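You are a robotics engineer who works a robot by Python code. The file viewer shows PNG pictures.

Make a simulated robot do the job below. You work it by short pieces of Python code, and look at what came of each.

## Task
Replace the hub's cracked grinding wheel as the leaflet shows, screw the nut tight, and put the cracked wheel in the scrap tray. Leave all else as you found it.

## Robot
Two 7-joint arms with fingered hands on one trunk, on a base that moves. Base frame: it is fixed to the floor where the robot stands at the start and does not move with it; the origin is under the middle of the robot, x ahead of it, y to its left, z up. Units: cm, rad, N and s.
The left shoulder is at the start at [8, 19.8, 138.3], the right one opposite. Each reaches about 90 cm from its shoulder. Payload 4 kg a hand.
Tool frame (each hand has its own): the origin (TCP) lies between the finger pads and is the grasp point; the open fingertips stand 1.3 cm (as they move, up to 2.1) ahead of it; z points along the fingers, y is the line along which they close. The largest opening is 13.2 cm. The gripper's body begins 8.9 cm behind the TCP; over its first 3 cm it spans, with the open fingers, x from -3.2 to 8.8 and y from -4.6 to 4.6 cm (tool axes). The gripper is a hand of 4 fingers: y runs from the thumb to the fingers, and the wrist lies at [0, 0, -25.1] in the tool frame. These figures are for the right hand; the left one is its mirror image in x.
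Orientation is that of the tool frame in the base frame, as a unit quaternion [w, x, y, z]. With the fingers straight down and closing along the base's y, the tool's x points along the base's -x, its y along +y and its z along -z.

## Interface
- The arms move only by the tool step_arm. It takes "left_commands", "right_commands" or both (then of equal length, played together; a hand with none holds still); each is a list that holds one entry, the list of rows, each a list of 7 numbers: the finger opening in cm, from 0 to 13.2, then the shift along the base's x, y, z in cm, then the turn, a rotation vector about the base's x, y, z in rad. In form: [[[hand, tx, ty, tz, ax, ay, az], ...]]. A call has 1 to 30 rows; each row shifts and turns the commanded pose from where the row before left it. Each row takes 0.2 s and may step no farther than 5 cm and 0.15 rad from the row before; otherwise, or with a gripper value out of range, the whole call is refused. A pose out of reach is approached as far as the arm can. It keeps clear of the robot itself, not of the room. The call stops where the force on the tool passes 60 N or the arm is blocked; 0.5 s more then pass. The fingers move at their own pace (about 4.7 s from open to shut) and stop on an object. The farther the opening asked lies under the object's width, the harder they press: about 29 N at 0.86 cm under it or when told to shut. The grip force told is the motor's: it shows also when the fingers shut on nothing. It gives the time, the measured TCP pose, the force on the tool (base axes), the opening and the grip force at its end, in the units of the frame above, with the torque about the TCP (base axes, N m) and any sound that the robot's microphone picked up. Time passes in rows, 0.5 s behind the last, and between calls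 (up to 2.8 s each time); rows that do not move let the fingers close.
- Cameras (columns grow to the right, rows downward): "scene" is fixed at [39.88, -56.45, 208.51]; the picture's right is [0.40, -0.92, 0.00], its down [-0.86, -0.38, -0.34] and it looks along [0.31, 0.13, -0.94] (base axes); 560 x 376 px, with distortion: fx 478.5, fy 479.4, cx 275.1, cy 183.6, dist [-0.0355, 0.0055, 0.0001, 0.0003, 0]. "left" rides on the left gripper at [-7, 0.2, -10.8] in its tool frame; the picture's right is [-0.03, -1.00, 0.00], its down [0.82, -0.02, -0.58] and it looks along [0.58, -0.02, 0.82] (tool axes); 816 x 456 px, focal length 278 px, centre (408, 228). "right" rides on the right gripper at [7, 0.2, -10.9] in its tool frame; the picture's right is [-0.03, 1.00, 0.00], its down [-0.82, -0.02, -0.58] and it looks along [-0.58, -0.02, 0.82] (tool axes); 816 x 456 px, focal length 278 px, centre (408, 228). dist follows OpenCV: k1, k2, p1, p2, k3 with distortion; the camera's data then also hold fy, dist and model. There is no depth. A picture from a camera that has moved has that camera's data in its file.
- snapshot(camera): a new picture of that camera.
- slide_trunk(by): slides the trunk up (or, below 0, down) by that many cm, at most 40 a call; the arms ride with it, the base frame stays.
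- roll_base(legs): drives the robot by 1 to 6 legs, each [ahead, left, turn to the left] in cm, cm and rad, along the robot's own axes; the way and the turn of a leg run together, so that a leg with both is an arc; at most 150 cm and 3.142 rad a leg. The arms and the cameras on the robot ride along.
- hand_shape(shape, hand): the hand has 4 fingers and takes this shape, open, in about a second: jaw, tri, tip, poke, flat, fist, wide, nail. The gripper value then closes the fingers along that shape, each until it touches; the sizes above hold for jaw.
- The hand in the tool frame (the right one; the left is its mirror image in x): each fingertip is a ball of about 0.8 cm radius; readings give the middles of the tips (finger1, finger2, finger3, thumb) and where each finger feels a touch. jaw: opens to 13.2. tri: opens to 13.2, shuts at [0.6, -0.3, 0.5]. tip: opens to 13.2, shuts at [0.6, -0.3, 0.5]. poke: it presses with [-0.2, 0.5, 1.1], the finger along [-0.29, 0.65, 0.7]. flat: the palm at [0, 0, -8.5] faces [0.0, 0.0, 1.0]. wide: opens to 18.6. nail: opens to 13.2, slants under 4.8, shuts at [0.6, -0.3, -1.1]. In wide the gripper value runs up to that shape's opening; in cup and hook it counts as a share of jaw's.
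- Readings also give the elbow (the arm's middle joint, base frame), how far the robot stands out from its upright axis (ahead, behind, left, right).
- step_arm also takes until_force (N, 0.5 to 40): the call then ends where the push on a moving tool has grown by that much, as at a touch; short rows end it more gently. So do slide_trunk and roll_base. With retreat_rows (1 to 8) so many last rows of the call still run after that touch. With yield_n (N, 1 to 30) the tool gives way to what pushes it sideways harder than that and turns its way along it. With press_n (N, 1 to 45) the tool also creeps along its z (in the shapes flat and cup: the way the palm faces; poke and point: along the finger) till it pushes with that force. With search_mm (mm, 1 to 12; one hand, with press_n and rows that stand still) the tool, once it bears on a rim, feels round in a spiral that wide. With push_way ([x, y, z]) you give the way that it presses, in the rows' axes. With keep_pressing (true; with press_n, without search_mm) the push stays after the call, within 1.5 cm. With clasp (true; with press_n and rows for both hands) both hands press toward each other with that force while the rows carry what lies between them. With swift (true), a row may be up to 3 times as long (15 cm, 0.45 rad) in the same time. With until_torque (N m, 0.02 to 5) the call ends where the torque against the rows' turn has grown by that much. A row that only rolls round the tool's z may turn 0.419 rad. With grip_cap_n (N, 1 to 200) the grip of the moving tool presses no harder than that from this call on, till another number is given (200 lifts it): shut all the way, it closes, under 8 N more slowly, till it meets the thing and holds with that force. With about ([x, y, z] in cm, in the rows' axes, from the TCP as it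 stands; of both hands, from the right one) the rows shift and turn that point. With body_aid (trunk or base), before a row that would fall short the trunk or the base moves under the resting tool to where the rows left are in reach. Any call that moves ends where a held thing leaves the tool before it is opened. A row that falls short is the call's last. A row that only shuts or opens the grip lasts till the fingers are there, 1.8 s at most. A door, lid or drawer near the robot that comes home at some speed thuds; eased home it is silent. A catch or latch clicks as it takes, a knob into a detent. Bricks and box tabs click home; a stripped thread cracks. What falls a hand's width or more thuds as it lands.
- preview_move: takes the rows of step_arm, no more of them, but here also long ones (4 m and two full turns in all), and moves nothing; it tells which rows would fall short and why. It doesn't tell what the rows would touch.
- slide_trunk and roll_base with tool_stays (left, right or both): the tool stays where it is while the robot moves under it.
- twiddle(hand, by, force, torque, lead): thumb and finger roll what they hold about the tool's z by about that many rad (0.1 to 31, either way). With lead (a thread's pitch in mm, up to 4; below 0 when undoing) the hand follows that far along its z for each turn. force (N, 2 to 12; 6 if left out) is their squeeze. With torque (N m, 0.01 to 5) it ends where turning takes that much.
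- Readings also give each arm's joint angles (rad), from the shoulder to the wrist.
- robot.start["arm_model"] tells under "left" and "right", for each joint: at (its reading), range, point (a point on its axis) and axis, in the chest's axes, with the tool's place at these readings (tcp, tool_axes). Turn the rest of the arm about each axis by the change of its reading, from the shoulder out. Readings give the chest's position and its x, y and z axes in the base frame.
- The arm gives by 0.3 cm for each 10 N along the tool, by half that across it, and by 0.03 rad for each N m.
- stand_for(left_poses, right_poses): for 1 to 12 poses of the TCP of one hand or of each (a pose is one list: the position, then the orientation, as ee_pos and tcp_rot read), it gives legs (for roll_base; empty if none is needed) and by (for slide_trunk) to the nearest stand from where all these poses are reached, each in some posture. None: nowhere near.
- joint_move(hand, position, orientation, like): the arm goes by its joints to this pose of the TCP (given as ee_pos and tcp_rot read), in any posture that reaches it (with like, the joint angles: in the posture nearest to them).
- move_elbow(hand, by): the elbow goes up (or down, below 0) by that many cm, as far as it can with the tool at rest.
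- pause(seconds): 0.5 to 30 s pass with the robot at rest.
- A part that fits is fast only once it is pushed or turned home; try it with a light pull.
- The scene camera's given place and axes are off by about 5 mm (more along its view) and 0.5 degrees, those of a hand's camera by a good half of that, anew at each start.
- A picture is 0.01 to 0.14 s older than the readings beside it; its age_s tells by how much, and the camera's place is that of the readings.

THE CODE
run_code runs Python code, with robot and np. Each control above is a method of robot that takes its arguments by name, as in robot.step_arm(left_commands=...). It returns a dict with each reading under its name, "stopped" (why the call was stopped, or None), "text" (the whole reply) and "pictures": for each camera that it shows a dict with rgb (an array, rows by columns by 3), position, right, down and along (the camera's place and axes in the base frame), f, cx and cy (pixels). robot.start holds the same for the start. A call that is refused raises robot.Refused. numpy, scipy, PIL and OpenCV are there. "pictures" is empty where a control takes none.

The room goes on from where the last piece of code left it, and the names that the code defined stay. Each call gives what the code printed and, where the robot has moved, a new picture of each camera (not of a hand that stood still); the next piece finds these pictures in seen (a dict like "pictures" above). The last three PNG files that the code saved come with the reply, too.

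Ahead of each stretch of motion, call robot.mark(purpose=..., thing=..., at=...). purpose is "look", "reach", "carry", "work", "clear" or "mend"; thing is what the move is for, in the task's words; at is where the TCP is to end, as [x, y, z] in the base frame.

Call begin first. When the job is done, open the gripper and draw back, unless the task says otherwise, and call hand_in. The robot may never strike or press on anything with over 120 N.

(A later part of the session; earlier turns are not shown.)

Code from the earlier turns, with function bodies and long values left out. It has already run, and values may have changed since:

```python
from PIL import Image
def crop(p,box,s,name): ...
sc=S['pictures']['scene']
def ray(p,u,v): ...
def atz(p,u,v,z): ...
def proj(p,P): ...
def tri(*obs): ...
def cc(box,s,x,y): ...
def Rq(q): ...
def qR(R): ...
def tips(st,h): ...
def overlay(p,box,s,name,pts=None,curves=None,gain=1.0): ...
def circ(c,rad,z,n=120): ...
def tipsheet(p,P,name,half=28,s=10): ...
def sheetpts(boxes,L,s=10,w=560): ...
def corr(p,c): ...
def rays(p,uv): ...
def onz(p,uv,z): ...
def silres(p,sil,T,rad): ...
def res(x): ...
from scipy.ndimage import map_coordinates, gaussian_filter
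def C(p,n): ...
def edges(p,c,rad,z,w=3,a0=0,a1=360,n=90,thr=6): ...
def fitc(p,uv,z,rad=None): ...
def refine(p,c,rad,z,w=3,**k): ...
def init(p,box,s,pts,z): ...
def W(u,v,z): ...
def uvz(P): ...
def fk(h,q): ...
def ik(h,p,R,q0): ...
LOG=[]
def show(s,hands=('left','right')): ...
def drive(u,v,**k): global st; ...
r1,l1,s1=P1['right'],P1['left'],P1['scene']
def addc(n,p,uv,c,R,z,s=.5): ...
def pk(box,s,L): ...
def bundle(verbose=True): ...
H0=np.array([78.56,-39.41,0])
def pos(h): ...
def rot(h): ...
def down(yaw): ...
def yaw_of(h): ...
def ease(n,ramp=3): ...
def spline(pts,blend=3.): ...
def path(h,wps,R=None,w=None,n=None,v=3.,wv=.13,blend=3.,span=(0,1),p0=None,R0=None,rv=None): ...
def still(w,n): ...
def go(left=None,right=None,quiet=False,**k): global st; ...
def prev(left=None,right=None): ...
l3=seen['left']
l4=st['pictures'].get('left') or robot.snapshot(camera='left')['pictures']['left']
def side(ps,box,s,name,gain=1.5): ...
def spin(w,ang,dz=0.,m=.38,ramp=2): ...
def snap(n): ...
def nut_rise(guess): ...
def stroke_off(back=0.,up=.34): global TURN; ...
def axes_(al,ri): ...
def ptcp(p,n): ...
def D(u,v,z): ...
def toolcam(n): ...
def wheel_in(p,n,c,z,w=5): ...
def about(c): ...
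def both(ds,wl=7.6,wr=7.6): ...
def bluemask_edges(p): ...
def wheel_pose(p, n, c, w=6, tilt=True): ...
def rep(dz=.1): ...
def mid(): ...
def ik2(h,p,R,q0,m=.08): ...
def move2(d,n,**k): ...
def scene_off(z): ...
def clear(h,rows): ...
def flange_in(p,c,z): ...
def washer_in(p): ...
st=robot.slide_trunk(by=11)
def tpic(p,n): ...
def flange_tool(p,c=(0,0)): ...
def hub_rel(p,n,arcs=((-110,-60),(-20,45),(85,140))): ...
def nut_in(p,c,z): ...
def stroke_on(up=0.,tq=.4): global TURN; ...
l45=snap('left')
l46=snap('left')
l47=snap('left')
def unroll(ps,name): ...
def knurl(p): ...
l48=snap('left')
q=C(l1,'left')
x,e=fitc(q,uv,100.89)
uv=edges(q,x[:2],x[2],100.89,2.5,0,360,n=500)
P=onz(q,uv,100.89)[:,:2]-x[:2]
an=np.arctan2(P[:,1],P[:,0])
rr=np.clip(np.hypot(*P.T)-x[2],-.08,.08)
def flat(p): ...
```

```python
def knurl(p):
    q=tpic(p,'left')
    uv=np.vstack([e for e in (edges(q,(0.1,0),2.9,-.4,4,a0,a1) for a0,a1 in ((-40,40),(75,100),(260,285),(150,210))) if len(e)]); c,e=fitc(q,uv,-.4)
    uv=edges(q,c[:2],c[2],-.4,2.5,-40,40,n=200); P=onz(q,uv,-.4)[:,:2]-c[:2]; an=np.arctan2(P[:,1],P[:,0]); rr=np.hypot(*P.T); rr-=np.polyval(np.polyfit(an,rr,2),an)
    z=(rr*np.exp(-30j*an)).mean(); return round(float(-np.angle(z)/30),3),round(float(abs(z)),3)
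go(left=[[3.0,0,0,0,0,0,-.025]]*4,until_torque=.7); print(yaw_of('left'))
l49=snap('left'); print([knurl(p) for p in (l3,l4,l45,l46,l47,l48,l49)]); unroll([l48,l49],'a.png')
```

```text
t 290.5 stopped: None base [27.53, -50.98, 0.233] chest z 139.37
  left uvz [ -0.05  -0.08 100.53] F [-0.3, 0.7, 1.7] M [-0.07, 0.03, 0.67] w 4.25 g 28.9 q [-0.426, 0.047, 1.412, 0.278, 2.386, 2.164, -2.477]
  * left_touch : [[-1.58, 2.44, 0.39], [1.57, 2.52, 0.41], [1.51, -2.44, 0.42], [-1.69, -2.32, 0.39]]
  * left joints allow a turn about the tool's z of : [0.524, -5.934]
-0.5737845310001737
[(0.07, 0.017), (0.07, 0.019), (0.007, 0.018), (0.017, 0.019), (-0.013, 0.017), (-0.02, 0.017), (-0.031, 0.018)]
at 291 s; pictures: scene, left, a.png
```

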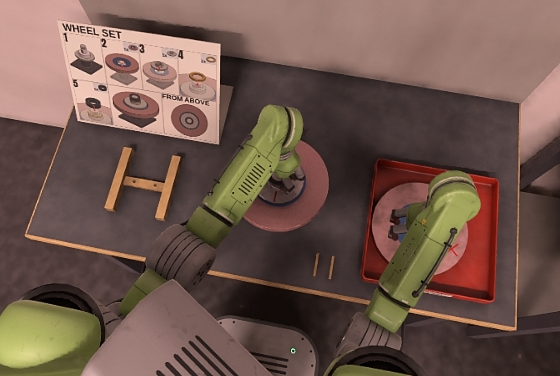

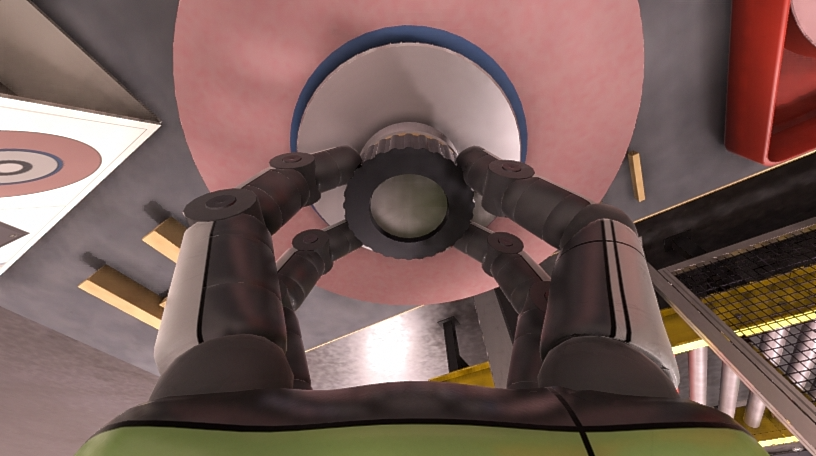

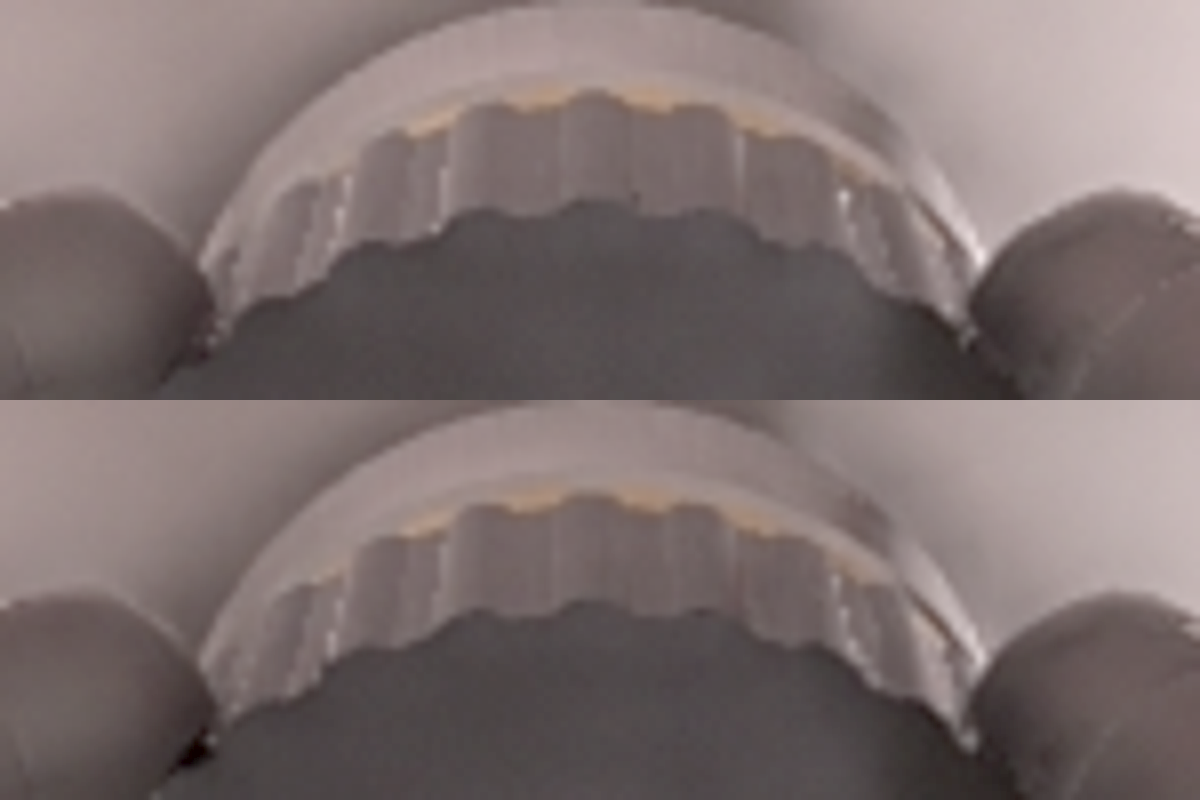

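```python
go(left=[[3.0,0,0,0,0,0,-.025]]*7,until_torque=.45); print(yaw_of('left'))
l50=snap('left'); print([knurl(p) for p in (l49,l50)]); nut_rise(0)
```

```text
t 291.9 stopped: stopped in row 4 (left hand): the torque grew by the amount asked; the commanded pose is now the measured one base [27.53, -50.98, 0.233] chest z 139.36
  left uvz [ -0.05  -0.08 100.53] F [-0.5, -0.3, 0.7] M [-0.04, 0.03, 0.45] w 4.28 g 29.2 q [-0.426, 0.049, 1.417, 0.269, 2.388, 2.162, -2.527]
  * left_touch : [[-1.56, 2.51, 0.49], [1.64, 2.48, 0.4], [1.64, -2.41, 0.36], [-1.74, -2.28, 0.39]]
  * left joints allow a turn about the tool's z of : [0.524, -5.934]
  * stopped in row 4 (left hand) : the torque grew by the amount asked; the commanded pose is now the measured one
-0.6243904330581754
[(-0.031, 0.018), (-0.029, 0.018)]
turn 32.66673068849248 dist wheel, nut [15.391 10.631] rise 0.060285762733305326
at 292 s; pictures: scene, left
```

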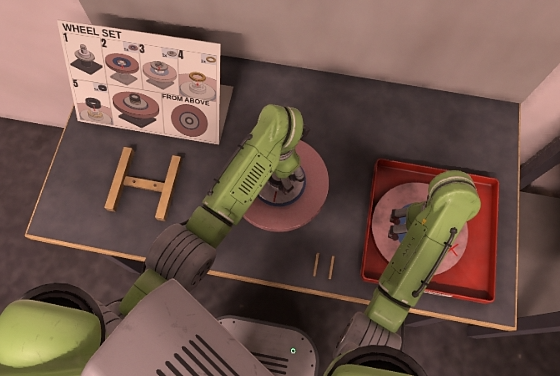

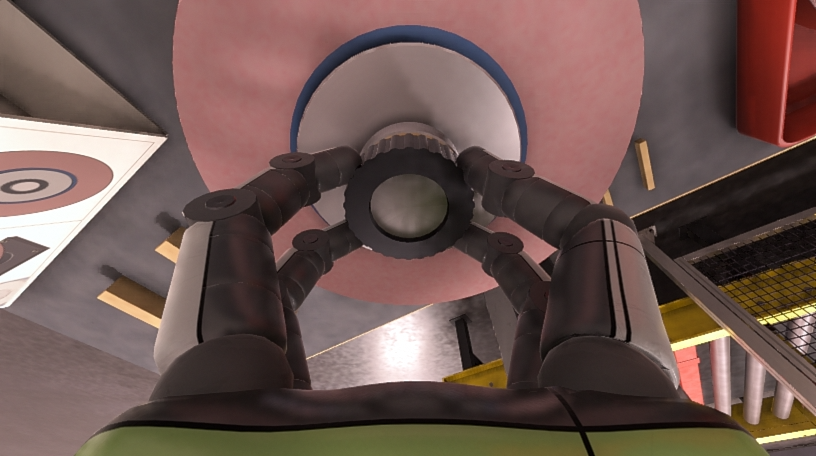

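```python
robot.mark(purpose='clear',thing='nut',at=W(-11,22,104.5).tolist())
go(still(7,1),quiet=True)
L=path('left',[pos('left')+D(0,0,4.3),W(-11,22,104.5)],None,10,n=14,blend=2.)
o=prev(L)
if o['text'].startswith('every row'): go(L)
sF=snap('scene'); rF=snap('right'); lF=snap('left')
side([sc,sF],(215,125,345,290),5.5,'a.png',gain=1.1); side([sc,sF],(0,0,560,376),1.4,'b.png',gain=1.1)
for p in (sc,sF):
    q=C(p,'scene')
    for rr,z,a0,a1 in ((12.5,96.1,0,360),(6.15,97,0,360),(2.92,101,-90,110)):
        x,e,uv=refine(q,H0,rr,z,1.5,a0=a0,a1=a1); print(rr,uvz([*x[:2],z]),round(x[2],2))
```

```text
left hand would fall short: row 9, 10, 11, 12, 13, 14 (row 9: joint 3, 7 at its end (1 is at the shoulder); short by 2.5 cm and 0.0 rad; another posture of the arm reaches the last pose; with body_aid the robot looks for a place from which the rows are in reach)
left fingertips at the last pose, as now bent (base frame): [[66.2, -17.2, 103.8], [62.9, -15.8, 103.9], [59.4, -23.7, 103.9], [62.8, -25.2, 103.8]]
12.5 [-0.059 -0.002 96.1  ] 12.49
6.15 [-0.102 -0.007 97.   ] 6.12
2.92 [ -0.081  -0.009 101.   ] 2.91
12.5 [-0.227  0.159 96.1  ] 12.74
6.15 [-0.061 -0.038 97.   ] 6.16
2.92 [  0.522  -0.071 101.   ] 2.93
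at 294 s; pictures: scene, left, a.png, b.png
```

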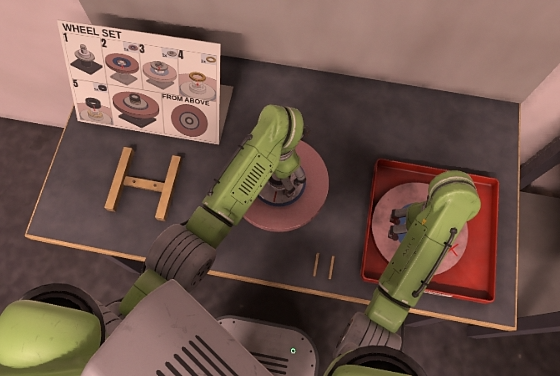

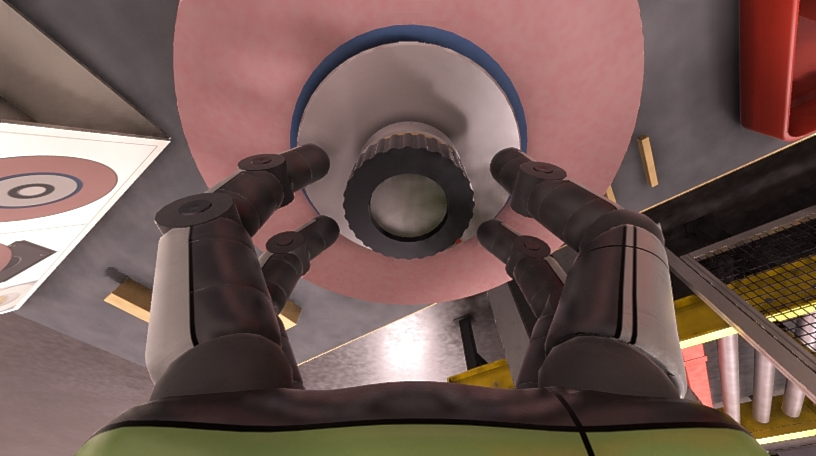

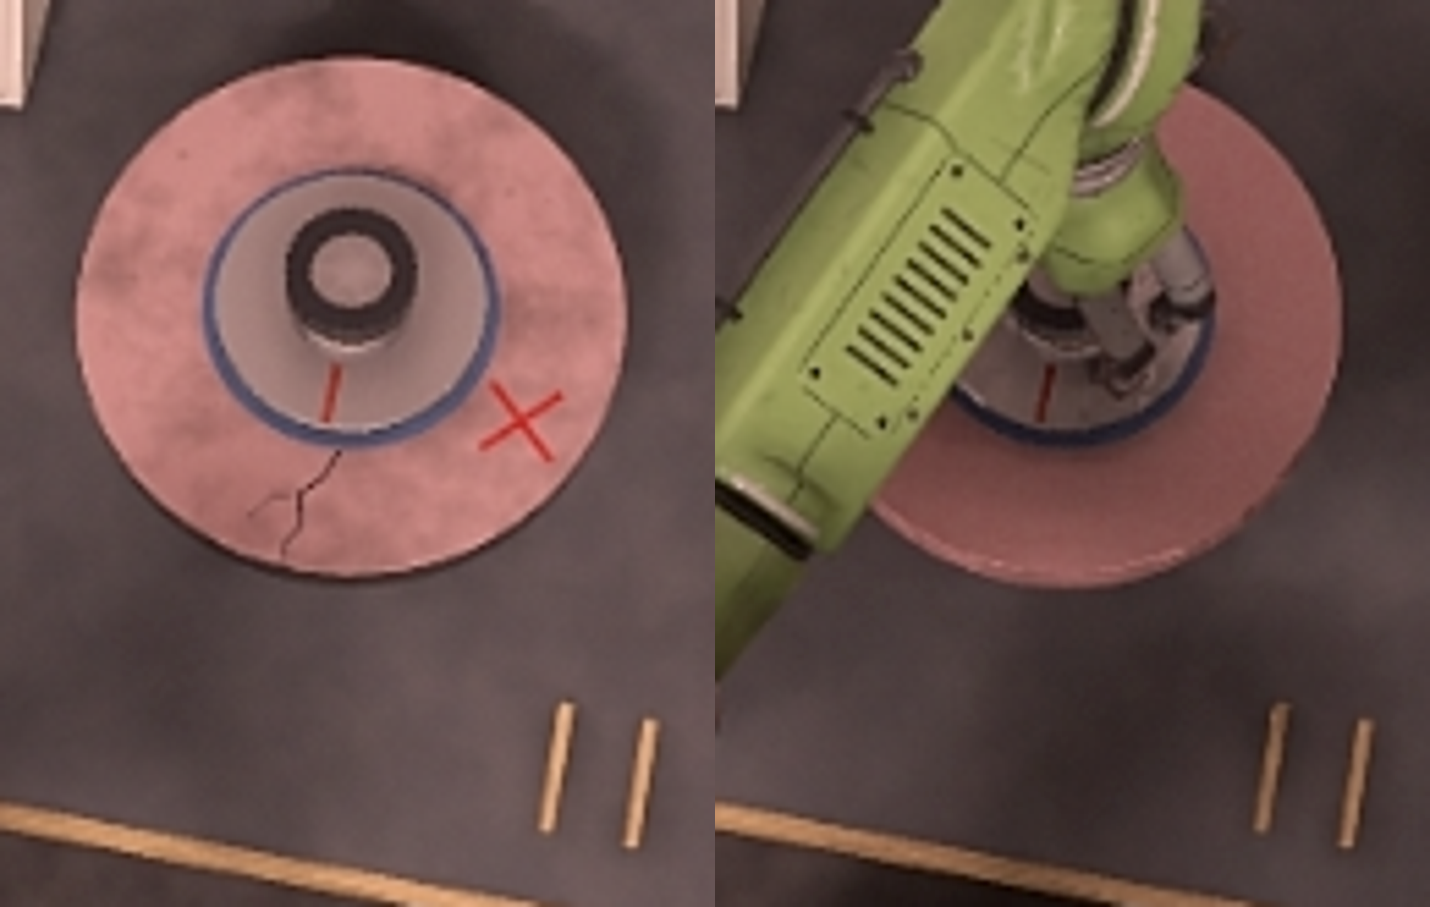

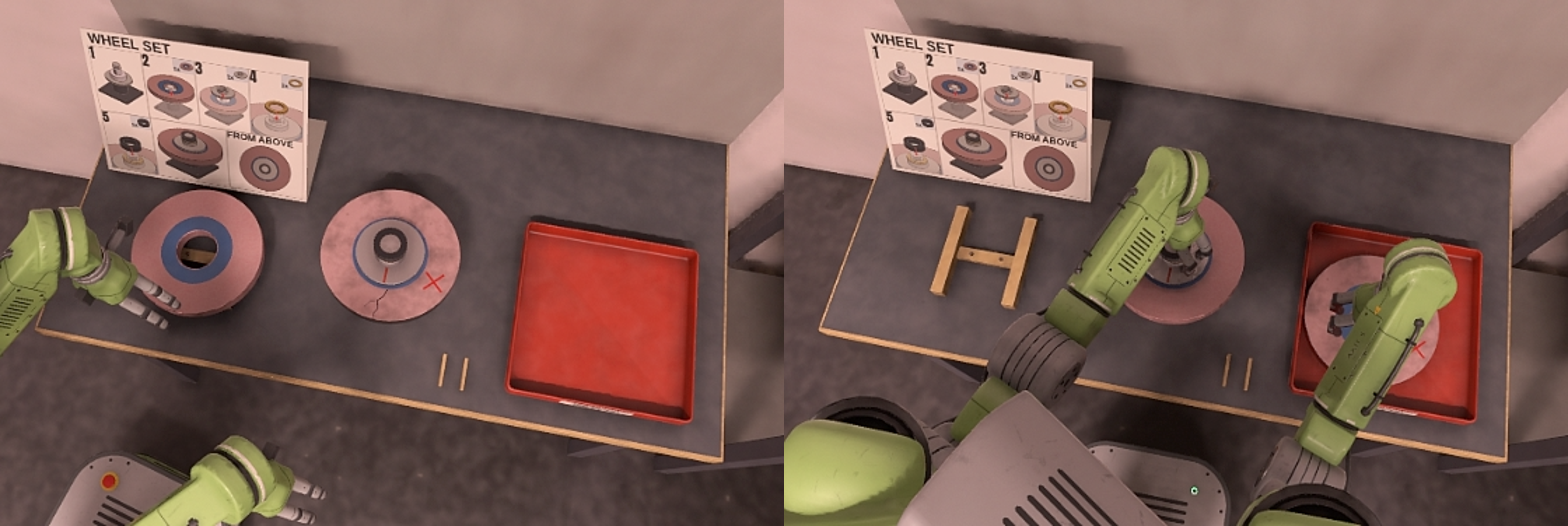

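```python
L=path('left',[pos('left')+D(0,0,4.3),W(-9,24,104)],down(.6),10,n=16,blend=2.,span=(.08,1))
o=prev(L)
if o['text'].startswith('every row'):
    robot.mark(purpose='clear',thing='nut',at=W(-9,24,104).tolist()); go(L)
sF=snap('scene')
side([sc,sF],(215,125,345,290),5.5,'a.png',gain=1.1)
q=C(sF,'scene')
for rr,z,a0,a1 in ((12.5,96.1,-80,100),(6.15,97,0,360),(2.92,101,-90,110)):
    x,e,uv=refine(q,H0,rr,z,1.5,a0=a0,a1=a1); print(rr,uvz([*x[:2],z]),round(x[2],2))
```

```text
every row is in reach
left fingertips at the last pose, as now bent (base frame): [[62.3, -13.9, 103.4], [59.9, -16.5, 103.5], [66.2, -22.3, 103.4], [68.7, -19.6, 103.4]]
t 297.8 stopped: None base [27.53, -50.98, 0.233] chest z 139.03
  left uvz [ -9.05  23.98 103.96] F [-0.1, 0.0, 1.5] M [-0.02, -0.07, 0.0] w 9.85 g 0.0 q [0.11, -0.649, 1.67, 0.972, 2.047, 2.632, -2.178]
  * left joints allow a turn about the tool's z of : [0.698, -5.236]
12.5 [-0.078 -0.026 96.1  ] 12.52
6.15 [-0.094 -0.009 97.   ] 6.13
2.92 [ -0.096  -0.01  101.   ] 2.91
at 298 s; pictures: scene, left, a.png
```

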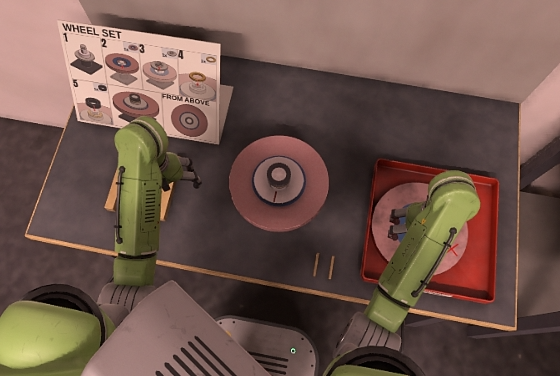

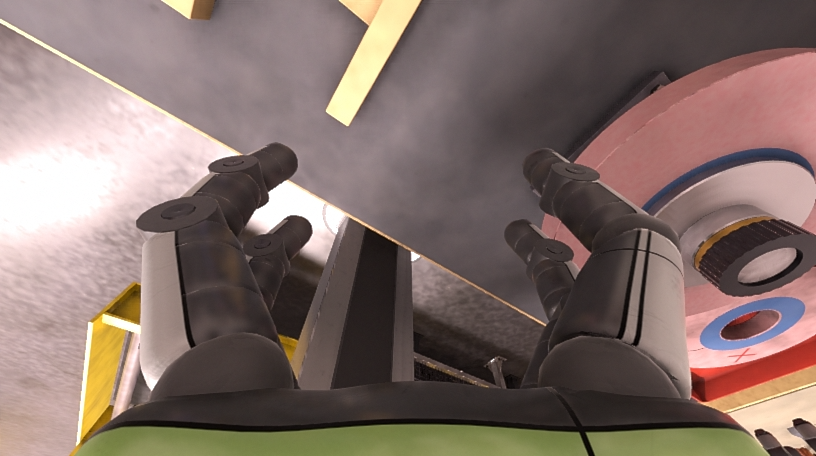

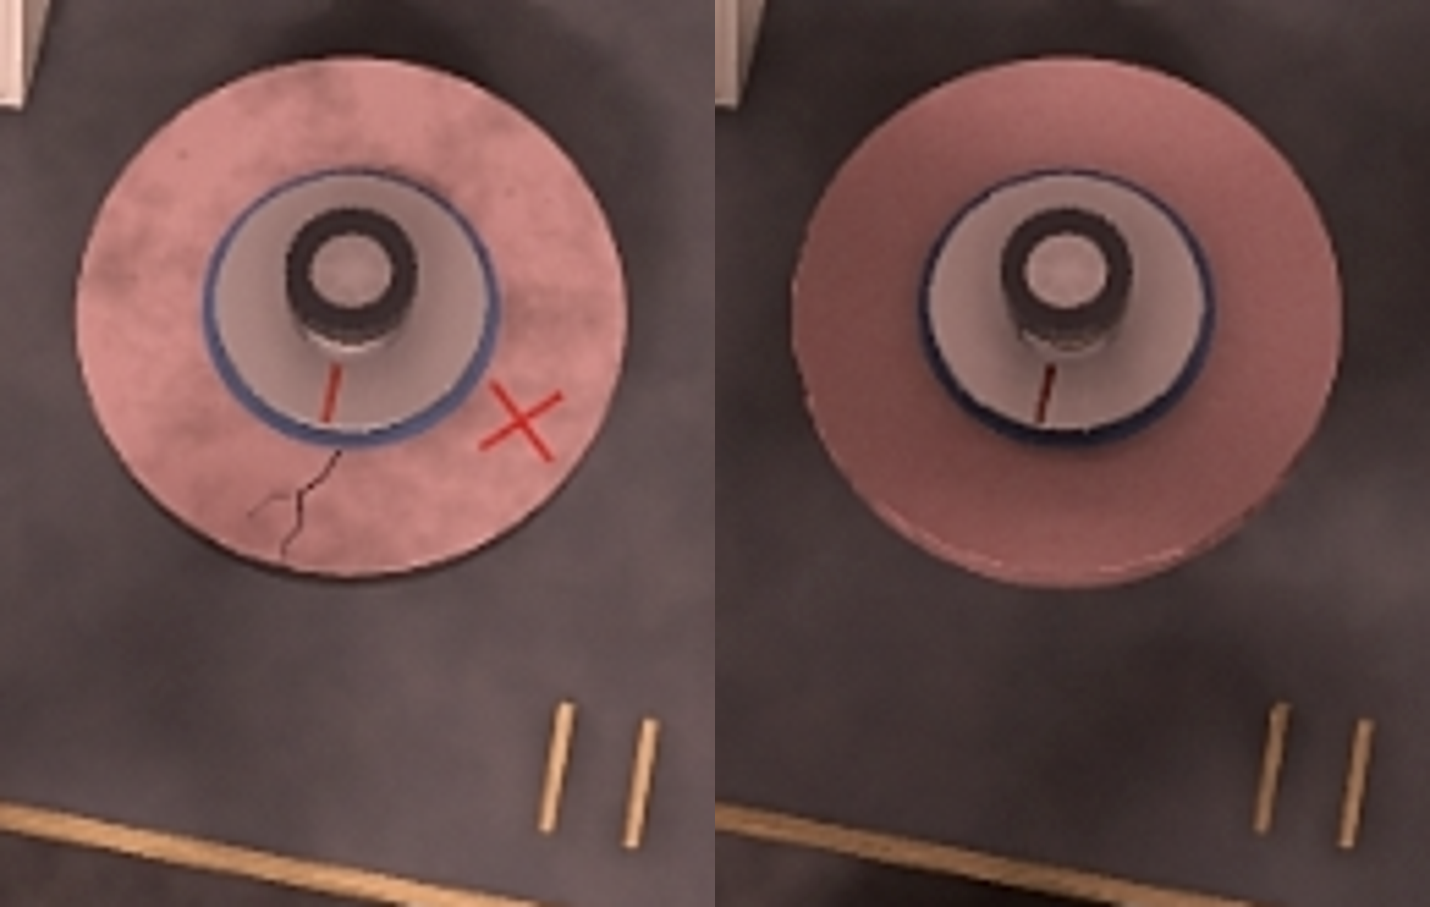

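Request:
hand_in()

```text
Handed in.
```

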